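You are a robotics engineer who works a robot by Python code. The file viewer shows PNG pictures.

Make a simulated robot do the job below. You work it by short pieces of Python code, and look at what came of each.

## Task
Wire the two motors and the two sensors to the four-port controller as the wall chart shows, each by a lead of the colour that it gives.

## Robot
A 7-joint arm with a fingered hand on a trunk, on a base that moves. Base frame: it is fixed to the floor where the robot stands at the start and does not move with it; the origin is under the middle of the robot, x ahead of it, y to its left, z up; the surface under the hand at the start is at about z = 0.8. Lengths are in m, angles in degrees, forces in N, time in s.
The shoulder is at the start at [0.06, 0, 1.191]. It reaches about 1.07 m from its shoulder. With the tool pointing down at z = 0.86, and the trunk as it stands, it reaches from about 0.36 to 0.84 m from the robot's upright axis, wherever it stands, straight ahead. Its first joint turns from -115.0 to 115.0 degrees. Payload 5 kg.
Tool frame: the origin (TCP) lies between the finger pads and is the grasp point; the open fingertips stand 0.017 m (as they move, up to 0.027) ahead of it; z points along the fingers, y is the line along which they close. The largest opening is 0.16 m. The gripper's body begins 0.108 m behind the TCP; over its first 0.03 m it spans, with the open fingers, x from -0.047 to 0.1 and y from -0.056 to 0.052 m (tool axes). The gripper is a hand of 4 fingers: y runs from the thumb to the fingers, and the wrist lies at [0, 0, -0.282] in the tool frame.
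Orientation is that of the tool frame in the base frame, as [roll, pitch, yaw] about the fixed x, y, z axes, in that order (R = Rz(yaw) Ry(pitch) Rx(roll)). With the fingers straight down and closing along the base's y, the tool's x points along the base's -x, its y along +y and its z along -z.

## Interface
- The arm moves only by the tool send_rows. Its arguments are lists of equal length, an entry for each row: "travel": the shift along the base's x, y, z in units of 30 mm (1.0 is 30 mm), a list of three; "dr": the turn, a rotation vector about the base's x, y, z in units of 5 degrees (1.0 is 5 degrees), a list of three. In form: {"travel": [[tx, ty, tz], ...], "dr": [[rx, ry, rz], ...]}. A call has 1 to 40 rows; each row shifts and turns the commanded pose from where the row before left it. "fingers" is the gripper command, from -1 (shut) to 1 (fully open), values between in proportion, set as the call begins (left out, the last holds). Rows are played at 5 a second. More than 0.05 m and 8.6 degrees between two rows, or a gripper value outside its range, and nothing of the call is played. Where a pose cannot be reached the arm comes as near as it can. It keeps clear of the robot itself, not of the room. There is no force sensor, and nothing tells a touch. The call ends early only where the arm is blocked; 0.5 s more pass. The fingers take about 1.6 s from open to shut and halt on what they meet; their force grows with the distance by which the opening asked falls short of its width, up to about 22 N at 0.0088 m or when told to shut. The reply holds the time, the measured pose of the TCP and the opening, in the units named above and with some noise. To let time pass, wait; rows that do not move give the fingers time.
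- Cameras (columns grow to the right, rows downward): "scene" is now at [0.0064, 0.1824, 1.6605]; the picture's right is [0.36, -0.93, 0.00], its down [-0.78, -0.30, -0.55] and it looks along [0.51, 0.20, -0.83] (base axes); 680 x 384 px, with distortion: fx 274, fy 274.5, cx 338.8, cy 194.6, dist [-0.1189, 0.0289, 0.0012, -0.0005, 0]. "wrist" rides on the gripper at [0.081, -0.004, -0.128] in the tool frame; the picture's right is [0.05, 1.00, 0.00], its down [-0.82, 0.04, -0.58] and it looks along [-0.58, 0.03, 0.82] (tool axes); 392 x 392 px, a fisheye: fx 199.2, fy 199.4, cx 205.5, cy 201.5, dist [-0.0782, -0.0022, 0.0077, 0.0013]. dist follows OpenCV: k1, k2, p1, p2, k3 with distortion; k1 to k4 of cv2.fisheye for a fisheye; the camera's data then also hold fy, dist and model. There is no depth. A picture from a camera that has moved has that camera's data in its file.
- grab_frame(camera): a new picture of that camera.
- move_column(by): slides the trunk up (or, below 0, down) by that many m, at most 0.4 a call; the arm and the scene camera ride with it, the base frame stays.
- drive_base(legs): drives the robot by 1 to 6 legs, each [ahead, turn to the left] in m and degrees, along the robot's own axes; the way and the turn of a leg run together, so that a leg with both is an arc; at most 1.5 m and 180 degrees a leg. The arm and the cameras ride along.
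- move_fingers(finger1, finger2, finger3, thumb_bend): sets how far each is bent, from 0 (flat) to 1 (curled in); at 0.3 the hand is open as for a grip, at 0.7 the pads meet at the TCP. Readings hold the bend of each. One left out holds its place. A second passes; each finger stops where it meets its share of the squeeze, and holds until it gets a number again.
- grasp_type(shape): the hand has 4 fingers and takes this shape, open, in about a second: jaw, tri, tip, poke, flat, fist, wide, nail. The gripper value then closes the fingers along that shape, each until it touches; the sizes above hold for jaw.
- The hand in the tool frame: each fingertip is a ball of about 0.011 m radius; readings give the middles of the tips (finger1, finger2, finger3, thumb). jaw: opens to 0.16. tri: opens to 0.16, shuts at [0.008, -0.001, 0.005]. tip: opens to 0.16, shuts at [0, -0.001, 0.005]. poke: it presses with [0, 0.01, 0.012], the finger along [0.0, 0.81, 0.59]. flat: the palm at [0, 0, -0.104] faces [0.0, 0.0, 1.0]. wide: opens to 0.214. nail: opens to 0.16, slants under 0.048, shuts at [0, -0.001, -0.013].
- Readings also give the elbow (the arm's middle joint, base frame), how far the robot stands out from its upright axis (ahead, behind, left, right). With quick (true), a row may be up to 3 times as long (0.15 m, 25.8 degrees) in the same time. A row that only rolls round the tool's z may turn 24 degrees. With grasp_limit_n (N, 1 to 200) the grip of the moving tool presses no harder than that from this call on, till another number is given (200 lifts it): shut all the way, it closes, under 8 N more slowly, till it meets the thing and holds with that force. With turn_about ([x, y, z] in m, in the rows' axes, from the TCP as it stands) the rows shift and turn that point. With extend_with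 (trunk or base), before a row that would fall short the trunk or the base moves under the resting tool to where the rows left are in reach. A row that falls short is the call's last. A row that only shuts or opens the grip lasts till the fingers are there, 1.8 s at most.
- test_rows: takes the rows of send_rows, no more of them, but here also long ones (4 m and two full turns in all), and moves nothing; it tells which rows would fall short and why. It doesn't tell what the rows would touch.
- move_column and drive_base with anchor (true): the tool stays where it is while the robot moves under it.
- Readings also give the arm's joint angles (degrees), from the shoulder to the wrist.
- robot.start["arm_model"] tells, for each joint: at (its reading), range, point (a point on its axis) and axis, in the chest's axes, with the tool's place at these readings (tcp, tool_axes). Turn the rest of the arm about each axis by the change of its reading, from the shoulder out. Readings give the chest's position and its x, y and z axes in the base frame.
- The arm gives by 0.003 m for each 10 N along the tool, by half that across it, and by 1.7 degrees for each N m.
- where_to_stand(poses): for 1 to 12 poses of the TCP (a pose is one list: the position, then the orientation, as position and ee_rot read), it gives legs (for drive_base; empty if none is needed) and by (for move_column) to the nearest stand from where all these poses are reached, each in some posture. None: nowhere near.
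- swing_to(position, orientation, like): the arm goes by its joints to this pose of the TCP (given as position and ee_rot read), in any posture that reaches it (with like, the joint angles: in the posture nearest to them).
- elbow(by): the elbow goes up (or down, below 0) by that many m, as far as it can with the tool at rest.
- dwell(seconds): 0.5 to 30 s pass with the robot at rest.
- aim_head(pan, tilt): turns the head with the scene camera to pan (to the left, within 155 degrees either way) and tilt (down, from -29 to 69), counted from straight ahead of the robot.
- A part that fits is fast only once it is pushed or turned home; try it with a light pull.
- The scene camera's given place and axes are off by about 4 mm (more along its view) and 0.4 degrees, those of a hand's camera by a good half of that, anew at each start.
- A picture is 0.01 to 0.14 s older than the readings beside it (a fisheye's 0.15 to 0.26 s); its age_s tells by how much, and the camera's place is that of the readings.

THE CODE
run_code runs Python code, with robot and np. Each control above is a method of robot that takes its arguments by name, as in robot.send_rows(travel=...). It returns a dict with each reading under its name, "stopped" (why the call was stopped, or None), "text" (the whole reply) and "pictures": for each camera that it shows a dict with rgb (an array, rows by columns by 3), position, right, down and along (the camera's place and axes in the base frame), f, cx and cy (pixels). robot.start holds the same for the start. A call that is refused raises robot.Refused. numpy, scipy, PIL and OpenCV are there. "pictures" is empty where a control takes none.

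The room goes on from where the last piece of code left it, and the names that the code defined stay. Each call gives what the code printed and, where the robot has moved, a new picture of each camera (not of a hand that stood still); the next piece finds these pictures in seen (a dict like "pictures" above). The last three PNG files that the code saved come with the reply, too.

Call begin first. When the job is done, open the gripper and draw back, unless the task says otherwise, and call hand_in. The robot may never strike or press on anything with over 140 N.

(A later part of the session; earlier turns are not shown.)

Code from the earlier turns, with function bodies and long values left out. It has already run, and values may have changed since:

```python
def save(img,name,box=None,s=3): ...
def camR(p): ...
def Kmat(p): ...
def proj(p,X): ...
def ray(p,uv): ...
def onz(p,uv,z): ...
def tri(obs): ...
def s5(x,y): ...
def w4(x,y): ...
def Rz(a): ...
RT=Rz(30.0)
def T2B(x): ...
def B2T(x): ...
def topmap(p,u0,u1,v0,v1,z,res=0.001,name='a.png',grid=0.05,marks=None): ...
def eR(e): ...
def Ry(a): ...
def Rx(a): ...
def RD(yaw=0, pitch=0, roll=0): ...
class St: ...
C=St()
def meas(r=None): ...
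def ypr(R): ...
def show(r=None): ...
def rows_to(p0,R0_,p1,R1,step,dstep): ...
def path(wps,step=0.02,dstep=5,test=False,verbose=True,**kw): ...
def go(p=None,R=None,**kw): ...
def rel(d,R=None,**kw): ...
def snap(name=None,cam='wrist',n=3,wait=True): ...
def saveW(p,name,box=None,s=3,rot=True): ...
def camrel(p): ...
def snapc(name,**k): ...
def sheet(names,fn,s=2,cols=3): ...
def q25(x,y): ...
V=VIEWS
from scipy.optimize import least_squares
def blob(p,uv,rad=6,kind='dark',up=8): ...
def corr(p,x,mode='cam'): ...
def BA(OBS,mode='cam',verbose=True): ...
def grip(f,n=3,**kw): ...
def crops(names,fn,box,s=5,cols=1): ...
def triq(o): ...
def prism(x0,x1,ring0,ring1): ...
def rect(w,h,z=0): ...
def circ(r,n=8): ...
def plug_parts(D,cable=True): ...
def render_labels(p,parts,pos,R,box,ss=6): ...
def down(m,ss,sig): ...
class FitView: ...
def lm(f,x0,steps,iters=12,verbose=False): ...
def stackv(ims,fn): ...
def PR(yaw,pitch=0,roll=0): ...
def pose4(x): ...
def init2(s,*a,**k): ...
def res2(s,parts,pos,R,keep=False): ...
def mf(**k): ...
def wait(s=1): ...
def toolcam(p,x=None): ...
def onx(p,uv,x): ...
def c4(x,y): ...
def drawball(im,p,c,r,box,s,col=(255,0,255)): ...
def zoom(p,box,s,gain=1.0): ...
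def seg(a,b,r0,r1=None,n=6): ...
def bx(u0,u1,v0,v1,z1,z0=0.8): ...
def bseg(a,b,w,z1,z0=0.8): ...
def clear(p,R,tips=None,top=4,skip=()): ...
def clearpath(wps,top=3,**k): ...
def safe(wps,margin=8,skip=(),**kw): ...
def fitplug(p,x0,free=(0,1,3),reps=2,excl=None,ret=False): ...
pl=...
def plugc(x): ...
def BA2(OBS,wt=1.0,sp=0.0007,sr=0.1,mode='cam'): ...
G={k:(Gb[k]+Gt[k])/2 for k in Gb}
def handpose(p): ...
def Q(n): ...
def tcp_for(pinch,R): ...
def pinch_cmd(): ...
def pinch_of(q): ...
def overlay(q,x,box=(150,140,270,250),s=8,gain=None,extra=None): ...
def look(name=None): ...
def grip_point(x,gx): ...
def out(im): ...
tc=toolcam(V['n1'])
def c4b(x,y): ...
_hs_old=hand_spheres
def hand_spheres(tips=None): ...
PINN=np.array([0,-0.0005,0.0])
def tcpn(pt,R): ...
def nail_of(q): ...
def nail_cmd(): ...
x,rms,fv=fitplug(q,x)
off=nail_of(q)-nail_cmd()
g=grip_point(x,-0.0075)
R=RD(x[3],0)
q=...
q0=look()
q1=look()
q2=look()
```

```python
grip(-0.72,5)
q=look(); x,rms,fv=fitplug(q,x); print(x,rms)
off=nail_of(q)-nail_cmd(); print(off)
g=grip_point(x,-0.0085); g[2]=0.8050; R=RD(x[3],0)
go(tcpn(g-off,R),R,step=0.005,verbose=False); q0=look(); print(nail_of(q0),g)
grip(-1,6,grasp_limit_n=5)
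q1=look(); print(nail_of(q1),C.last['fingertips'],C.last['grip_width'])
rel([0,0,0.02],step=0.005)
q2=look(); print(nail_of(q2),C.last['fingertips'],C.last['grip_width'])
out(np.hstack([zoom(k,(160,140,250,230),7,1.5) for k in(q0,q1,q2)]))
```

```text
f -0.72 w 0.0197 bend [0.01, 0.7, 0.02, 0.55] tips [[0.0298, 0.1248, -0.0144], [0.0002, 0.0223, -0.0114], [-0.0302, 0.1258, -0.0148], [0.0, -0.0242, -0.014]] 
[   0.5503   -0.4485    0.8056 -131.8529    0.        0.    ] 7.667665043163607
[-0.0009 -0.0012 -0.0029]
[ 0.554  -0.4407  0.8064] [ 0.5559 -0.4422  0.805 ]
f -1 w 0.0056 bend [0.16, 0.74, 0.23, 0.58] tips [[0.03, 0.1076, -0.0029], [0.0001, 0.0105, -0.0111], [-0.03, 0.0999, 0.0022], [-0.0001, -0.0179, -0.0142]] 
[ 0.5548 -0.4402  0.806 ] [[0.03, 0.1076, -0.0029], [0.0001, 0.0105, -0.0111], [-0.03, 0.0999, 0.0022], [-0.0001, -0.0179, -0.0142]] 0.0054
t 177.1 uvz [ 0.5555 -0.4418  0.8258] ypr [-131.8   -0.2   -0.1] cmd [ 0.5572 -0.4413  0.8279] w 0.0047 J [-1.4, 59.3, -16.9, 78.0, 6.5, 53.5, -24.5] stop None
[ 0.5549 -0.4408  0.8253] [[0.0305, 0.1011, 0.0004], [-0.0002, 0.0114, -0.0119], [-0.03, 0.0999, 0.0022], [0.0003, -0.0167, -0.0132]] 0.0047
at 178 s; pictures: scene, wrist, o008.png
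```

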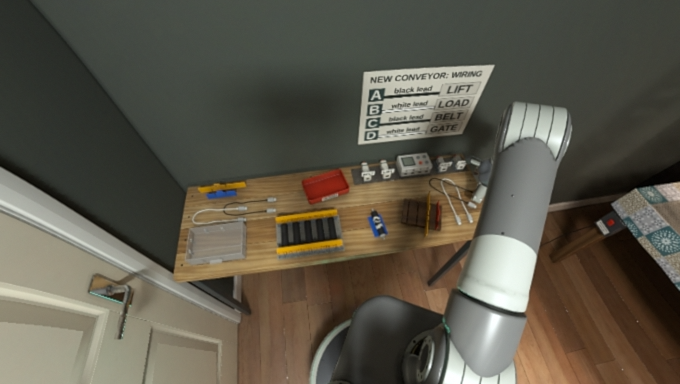

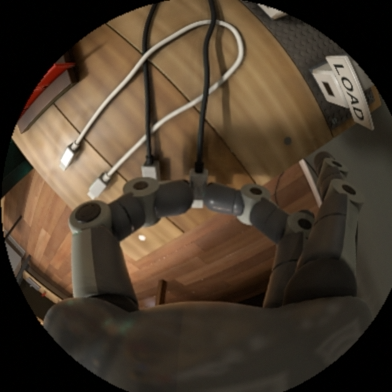

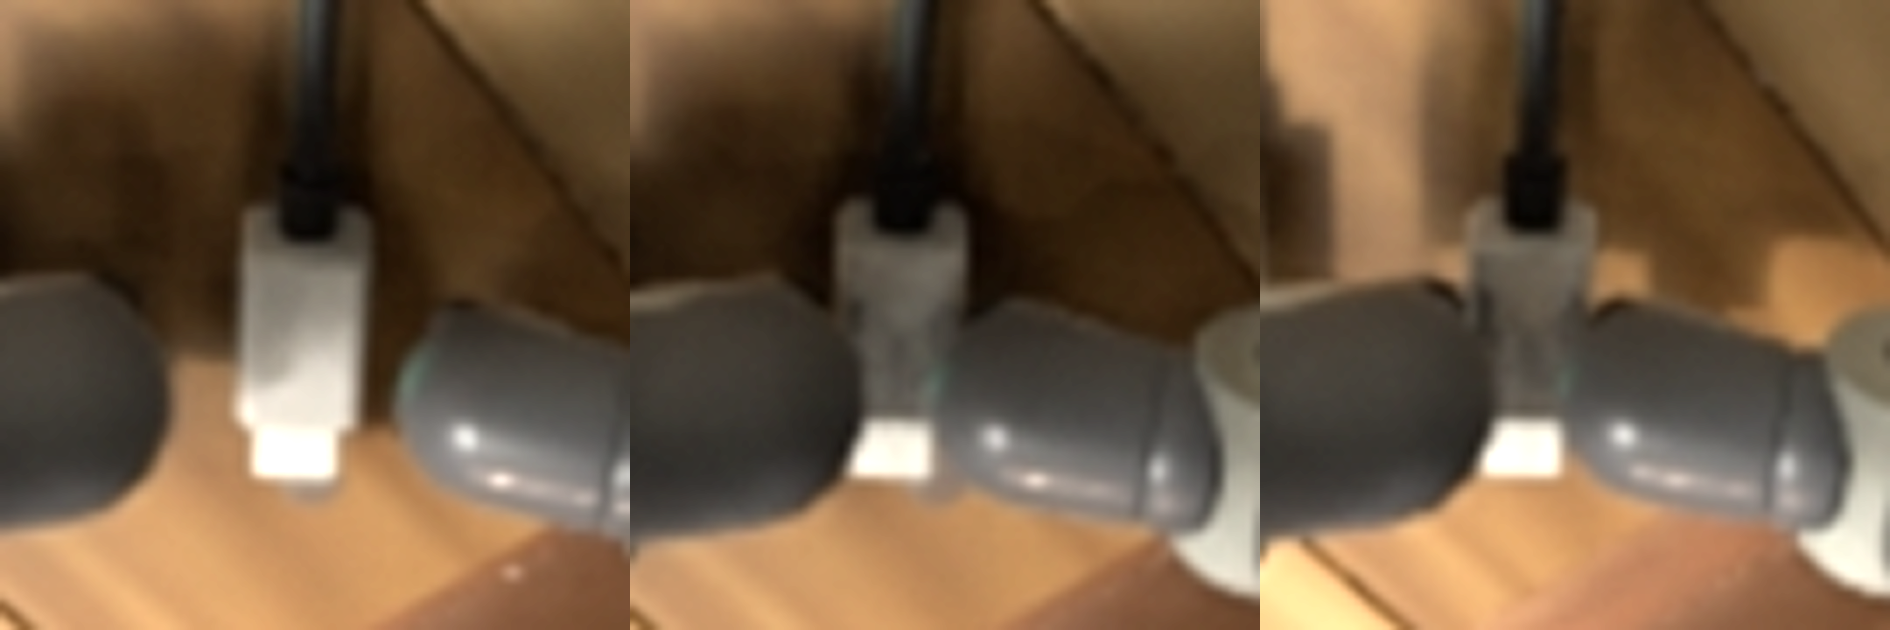

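```python
def lookshow(name=None,s=2.5,gain=1.3):
    q=look(name); return q,zoom(q,(0,0,392,392),s,gain)
safe([([0.57,-0.43,0.90],None)],step=0.008,margin=3)
qa,ia=lookshow()
safe([([0.57,-0.41,0.97],None)],step=0.008)
qb,ib=lookshow()
out(np.hstack([ia,ib])); print(C.last['grip_width'])
```

```text
clear [(21.5, 'f1', 'LOADlab'), (26.8, 'f1', 'table')]
t 180.0 uvz [ 0.5669 -0.4313  0.8983] ypr [-131.8   -0.2   -0.1] cmd [ 0.57 -0.43  0.9 ] w 0.0046 J [-3.7, 52.7, -18.4, 78.8, 2.7, 60.3, -24.1] stop None
clear [(34.0, 'f1', 'LOADlab'), (52.7, 'f1', 'LOAD')]
t 183.0 uvz [ 0.5675 -0.4114  0.9669] ypr [-131.8   -0.2   -0.1] cmd [ 0.57 -0.41  0.97] w 0.0046 J [-6.2, 45.4, -19.7, 81.1, -1.2, 66.3, -23.7] stop None
0.0046
at 184 s; pictures: scene, wrist, o009.png
```

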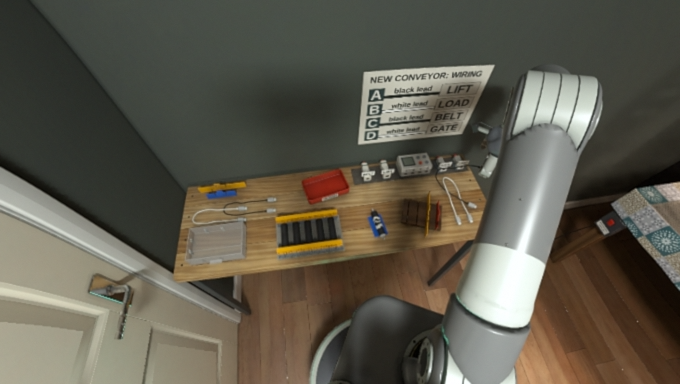

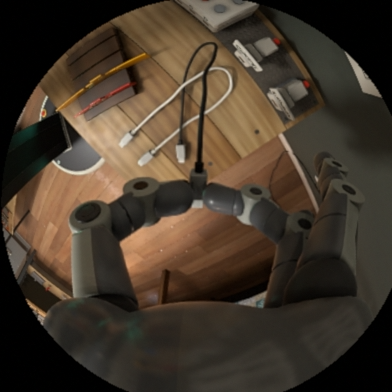

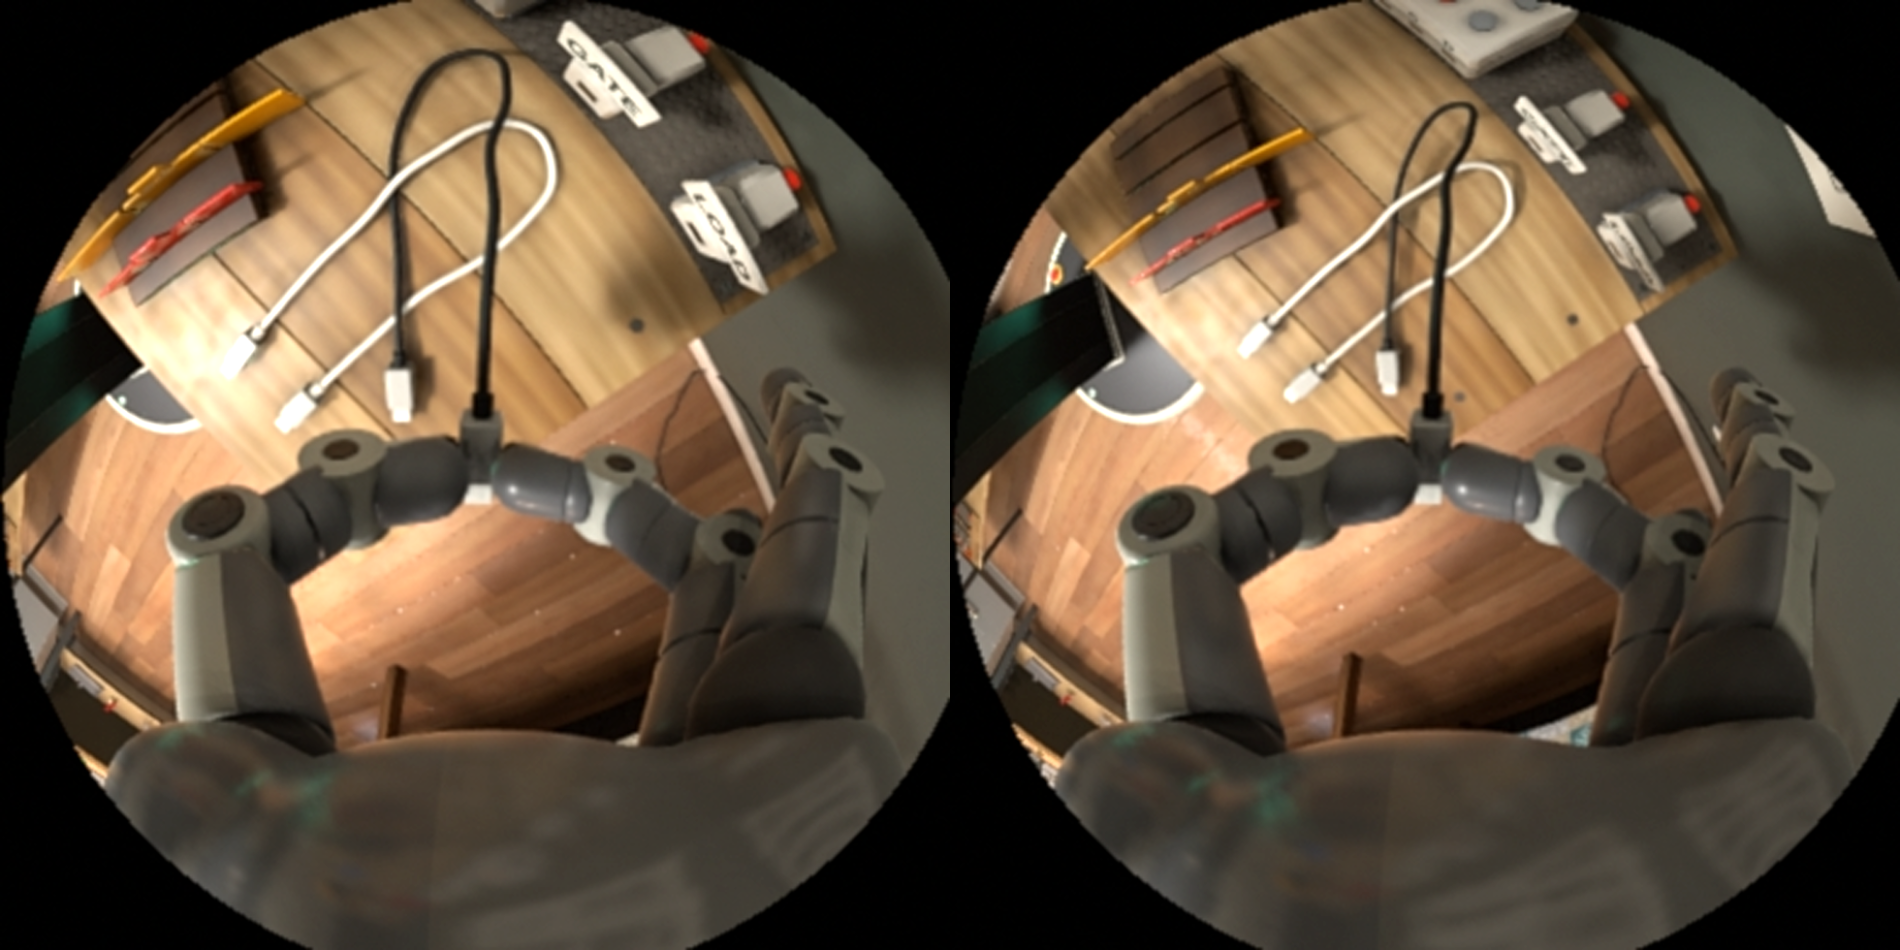

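```python
def scenecrop(box=(380,120,540,260),s=6,gain=1.3):
    p=snap(cam='scene',wait=False); return zoom(p,box,s,gain)
safe([([0.58,-0.38,1.04],None)],step=0.008)
qa,ia=lookshow(); sa=scenecrop()
safe([([0.58,-0.37,1.10],None)],step=0.008)
qb,ib=lookshow(); sb=scenecrop()
out(np.hstack([ia,ib])); out(np.hstack([sa,sb])); print(C.last['grip_width'])
```

```text
clear [(88.3, 'f1', 'wall'), (97.1, 'f1', 'LOADlab')]
t 186.0 uvz [ 0.5766 -0.3808  1.0349] ypr [-131.8   -0.1   -0.1] cmd [ 0.58 -0.38  1.04] w 0.0046 J [-10.9, 39.6, -22.3, 81.1, -4.5, 73.6, -22.9] stop None
clear [(88.3, 'f1', 'wall'), (108.8, 'cam', 'wall')]
t 188.5 uvz [ 0.58   -0.3703  1.0974] ypr [-131.8   -0.1   -0.2] cmd [ 0.58 -0.37  1.1 ] w 0.0048 J [-12.1, 35.6, -22.9, 78.3, -9.2, 81.8, -23.7] stop None
0.0048
at 189 s; pictures: scene, wrist, o010.png, o011.png
```

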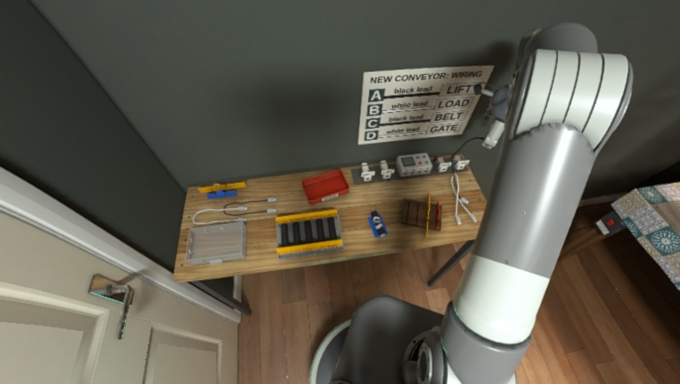

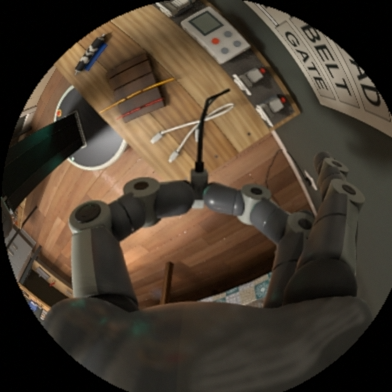

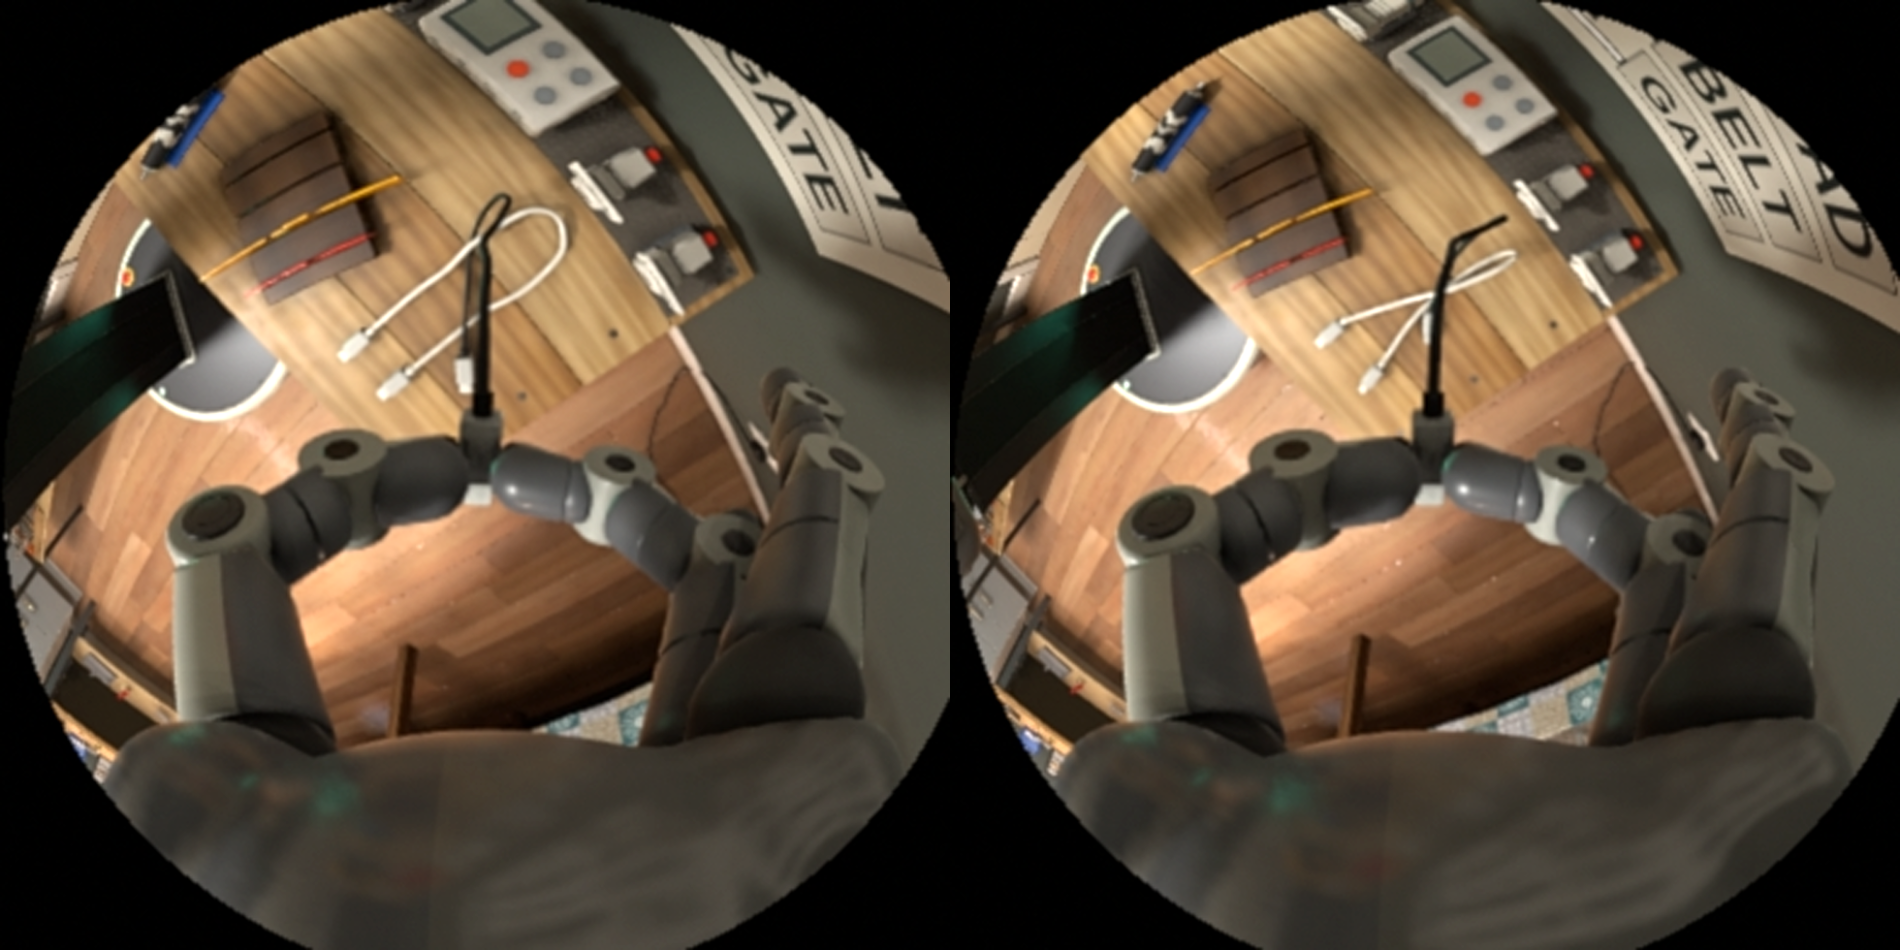

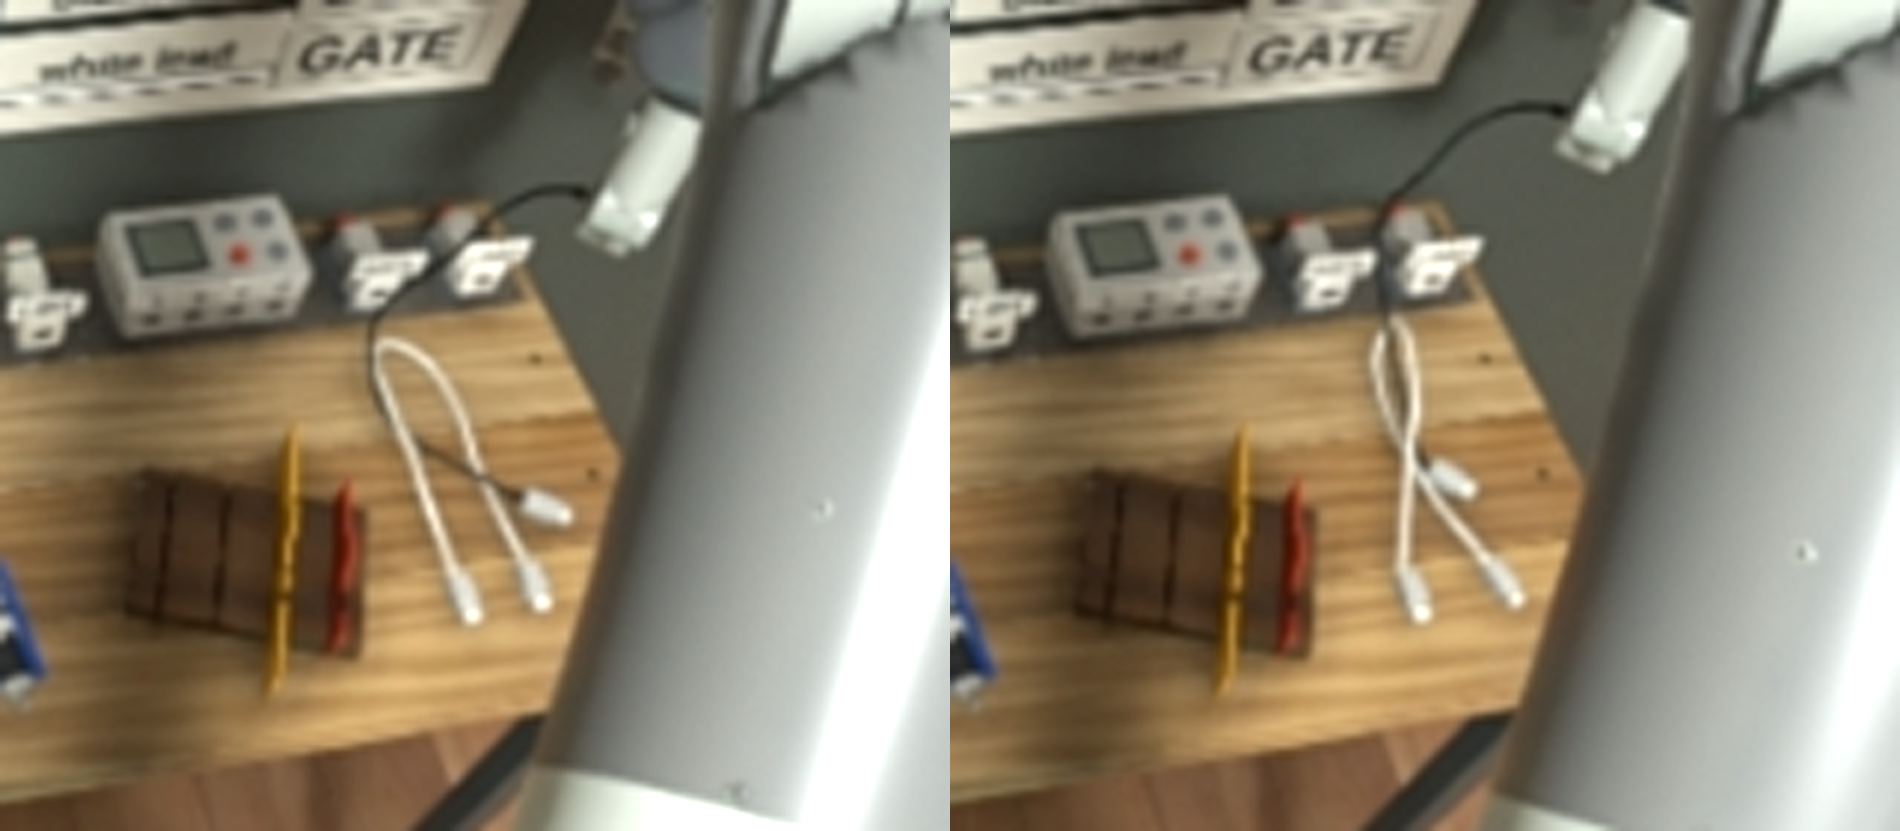

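```python
safe([([0.57,-0.36,1.14],None)],step=0.006)
qa,ia=lookshow(); sa=scenecrop()
safe([([0.56,-0.35,1.18],None)],step=0.006)
qb,ib=lookshow(); sb=scenecrop()
out(np.hstack([zoom(k,(130,50,280,200),6,1.2) for k in (qa,qb)])); out(np.hstack([sa,sb])); print(C.last['grip_width'])
```

```text
clear [(90.8, 'f1', 'wall'), (111.3, 'cam', 'wall')]
t 191.1 uvz [ 0.5671 -0.3579  1.1369] ypr [-131.8   -0.2   -0.1] cmd [ 0.57 -0.36  1.14] w 0.0047 J [-13.1, 31.5, -23.4, 78.9, -12.2, 85.9, -24.3] stop None
clear [(100.8, 'f1', 'wall'), (121.3, 'cam', 'wall')]
t 196.8 uvz [ 0.5585 -0.3508  1.178 ] ypr [-131.8   -0.2   -0.1] cmd [ 0.56 -0.35  1.18] w 0.0047 J [-13.8, 28.3, -23.8, 77.8, -15.6, 91.2, -25.4] stop None
0.0047
at 199 s; pictures: scene, wrist, o012.png, o013.png
```

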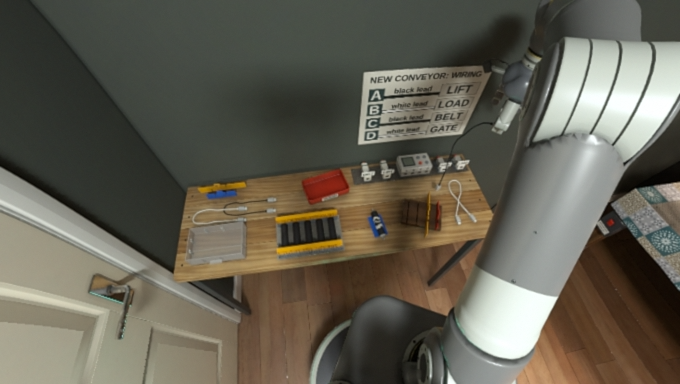

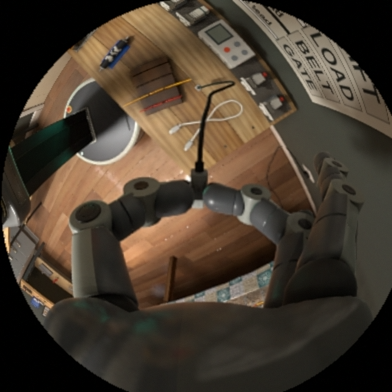

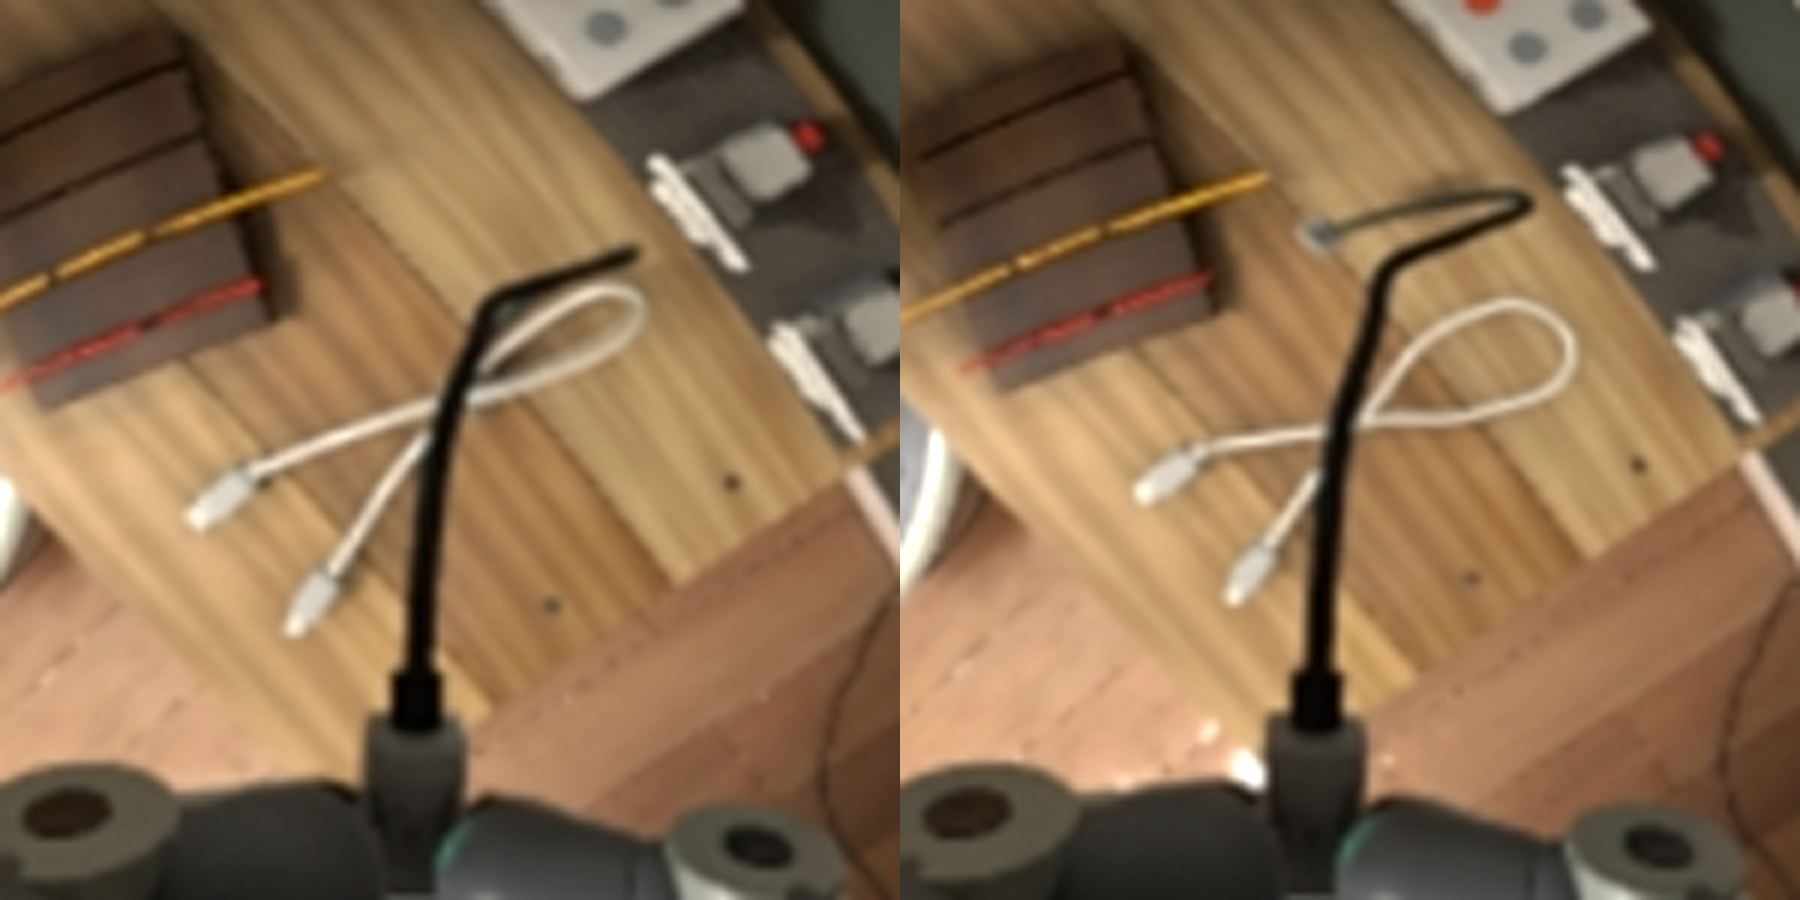

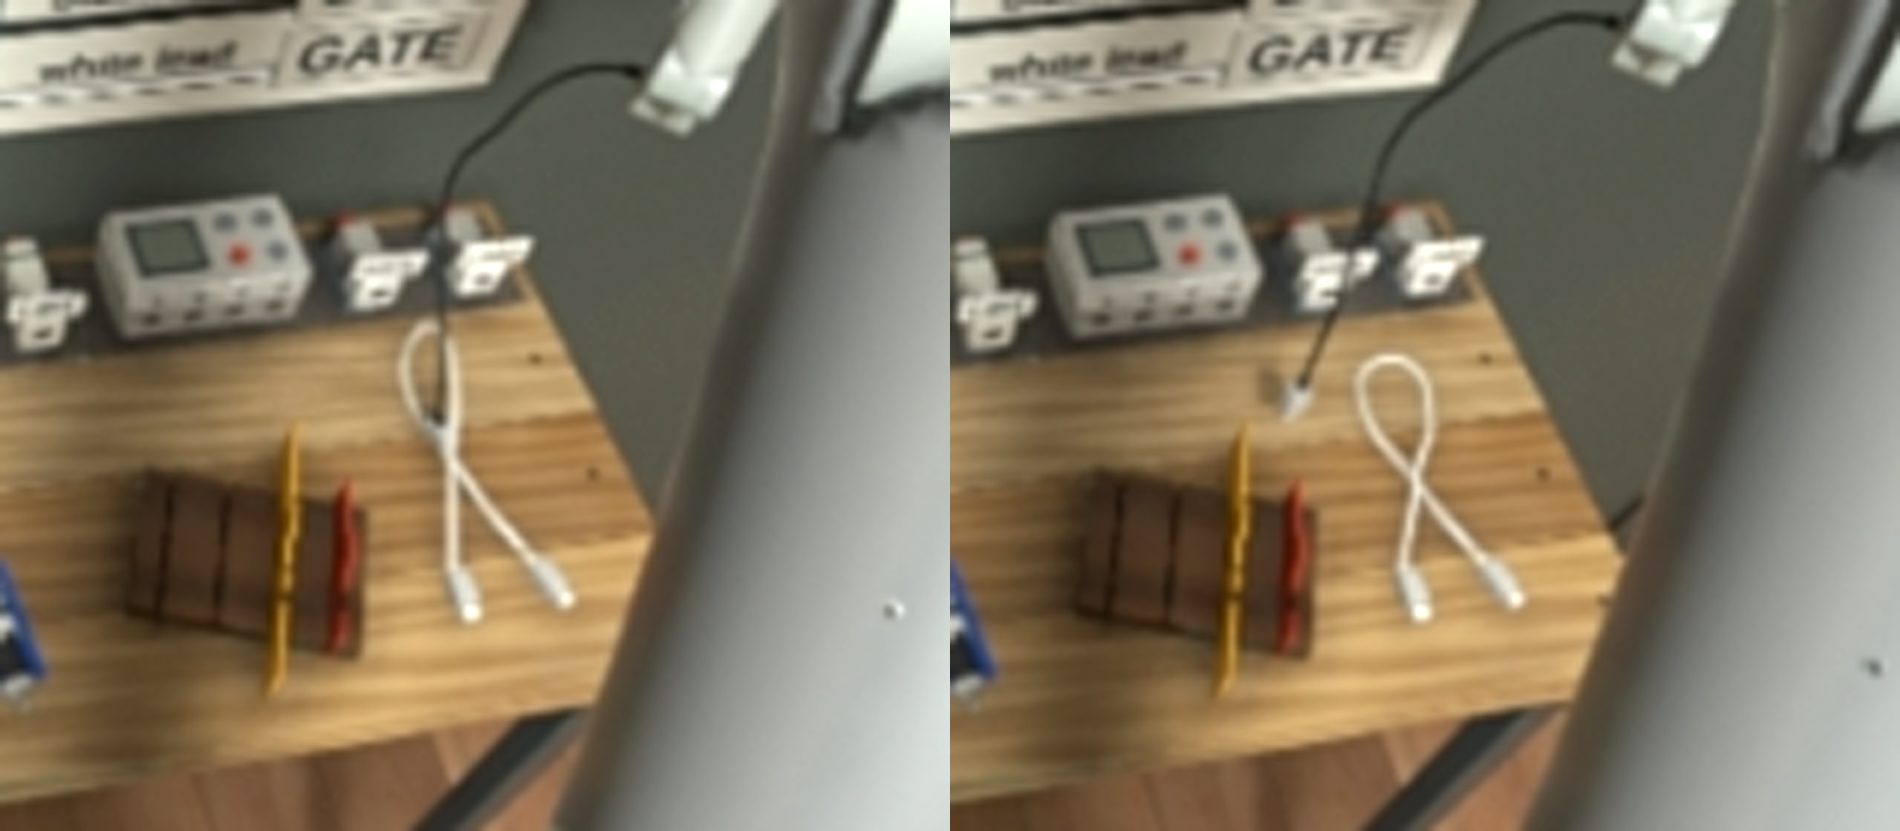

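```python
safe([([0.55,-0.35,1.25],None)],step=0.01)
mf(finger1=0,finger3=0); wait(2)
safe([([0.60,-0.20,1.25],RD(0,0))],step=0.012,dstep=4)
wait(2)
qa,ia=lookshow('s1'); sa=scenecrop((340,60,540,260),4.5)
out(np.hstack([ia[:900],sa])); out(zoom(qa,(160,140,250,230),10,1.6)); print(C.last['grip_width'],C.last['fingertips'])
```

```text
clear [(109.8, 'f1', 'wall'), (130.3, 'cam', 'wall')]
t 201.0 uvz [ 0.549  -0.3503  1.2493] ypr [-131.9   -0.2    0. ] cmd [ 0.55 -0.35  1.25] w 0.0047 J [-13.0, 25.8, -24.0, 70.9, -21.8, 103.1, -30.1] stop None
{'finger1': 0, 'finger3': 0} w 0.116 bend [0.15, 0.74, 0.14, 0.59] tips [[0.0308, 0.1097, -0.0044], [-0.0004, 0.012, -0.0109], [-0.0302, 0.1096, -0.0034], [0.0003, -0.0167, -0.0132]] 
w 0.1167 bend [0.14, 0.74, 0.14, 0.59] tips [[0.0296, 0.1109, -0.0044], [-0.0004, 0.012, -0.0109], [-0.0302, 0.1096, -0.0034], [0.0003, -0.0167, -0.0132]]
clear [(76.6, 'f3', 'wall'), (87.0, 'f1', 'wall')]
t 211.3 uvz [ 0.5967 -0.1979  1.2485] ypr [ 0.3 -0.1  0.1] cmd [ 0.6  -0.2   1.25] w 0.1167 J [-12.4, 21.0, 0.6, 75.8, -31.2, 100.2, -138.1] stop None
w 0.1167 bend [0.14, 0.74, 0.14, 0.59] tips [[0.0296, 0.1109, -0.0044], [-0.0004, 0.012, -0.0109], [-0.0302, 0.1096, -0.0034], [0.0003, -0.0167, -0.0132]]
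0.1167 [[0.0296, 0.1109, -0.0044], [-0.0004, 0.012, -0.0109], [-0.0302, 0.1096, -0.0034], [0.0003, -0.0167, -0.0132]]
at 214 s; pictures: scene, wrist, o014.png, o015.png
```

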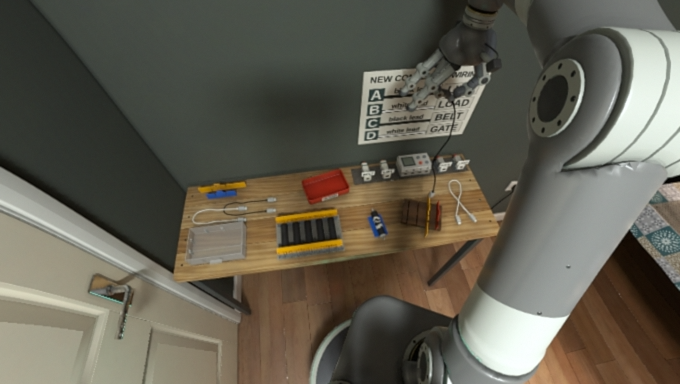

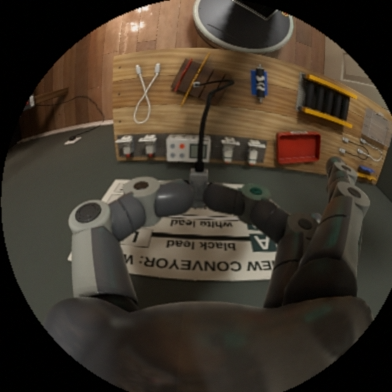

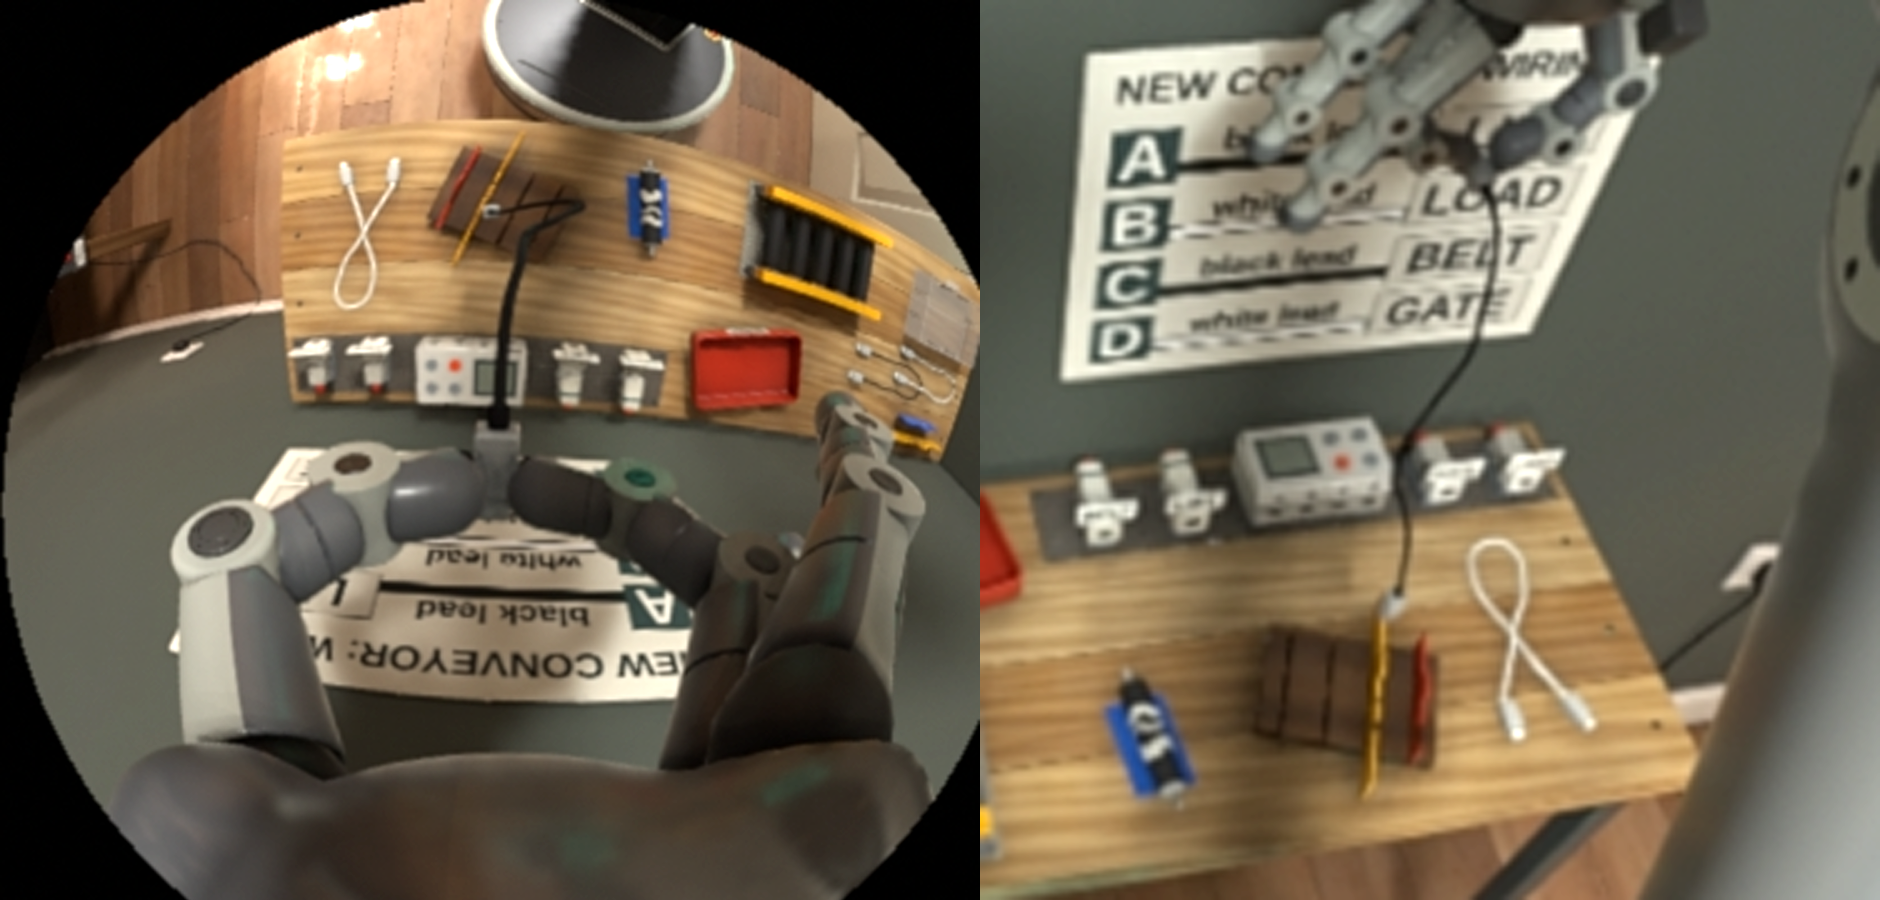

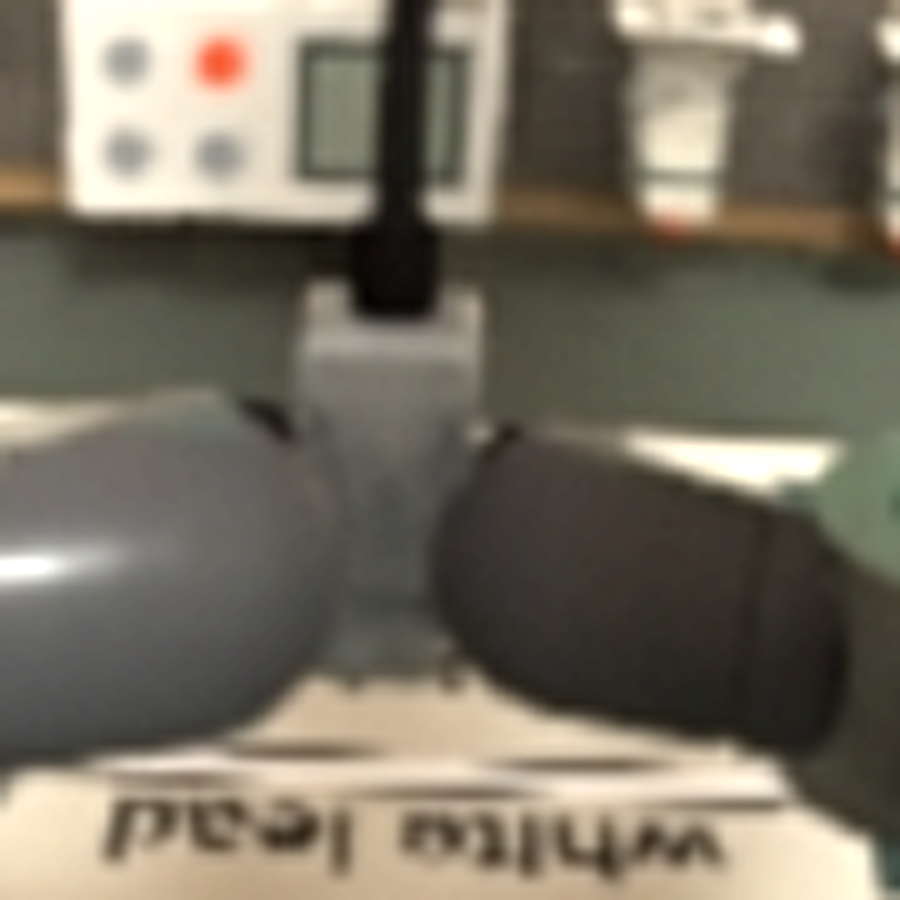

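```python
Sn=snap('sc1',cam='scene',wait=False)
def sc(x,y,box=(340,60),s=4.5): return np.array([box[0]+(x+.5)/s-.5,box[1]+(y+.5)/s-.5])
def w25(x,y): return np.array([(x+.5)/2.5-.5,(y+.5)/2.5-.5])
# calibrate the scene camera on known points
pts={'s1':sc(676,723),'s3':sc(586,541),'red':sc(362,463),'g1':sc(398,458),'LOAD':sc(538,486),'GATE':sc(466,495),'LIFT':sc(208,526),'BELT':sc(121,534),'D':sc(384,501),'A':sc(293,513)}
def rs(x): 
    q=corr(Sn,x); return np.r_[np.ravel([proj(q,G[k])[0]-v for k,v in pts.items()])/0.3,x[:3]/np.radians(0.4),x[3:]/0.005]
s=least_squares(rs,np.zeros(6),x_scale=0.001); XS=s.x; print(np.degrees(XS[:3]),XS[3:],np.round(s.fun[:-6]*.3,1))
def QS(p): return corr(p,XS)
X,res=tri([(Q('s1'),w25(490,211)),(QS(Sn),sc(413,606))]); print('K1',B2T(X),res)
a=topmap(Q('s1'),0.40,0.80,-0.12,0.66,0.8,0.0005,None)
b=topmap(QS(Sn),0.40,0.80,-0.12,0.66,0.8,0.0005,None)
out(np.vstack([a,b]))
```

```text
[-0.1816  0.3791  0.3449] [-0.0022  0.0046  0.0013] [-0.3  0.4 -0.3  0.3 -0.3  0.  -2.3  0.7  1.5 -0.7  0.  -0.6  0.5 -0.5  0.3  0.1  0.8  0.2  0.2  0.1]
K1 [ 0.5233 -0.2206  0.9206] [array([0., 0.]), array([0., 0.])]
at 214 s; pictures: o016.png
```

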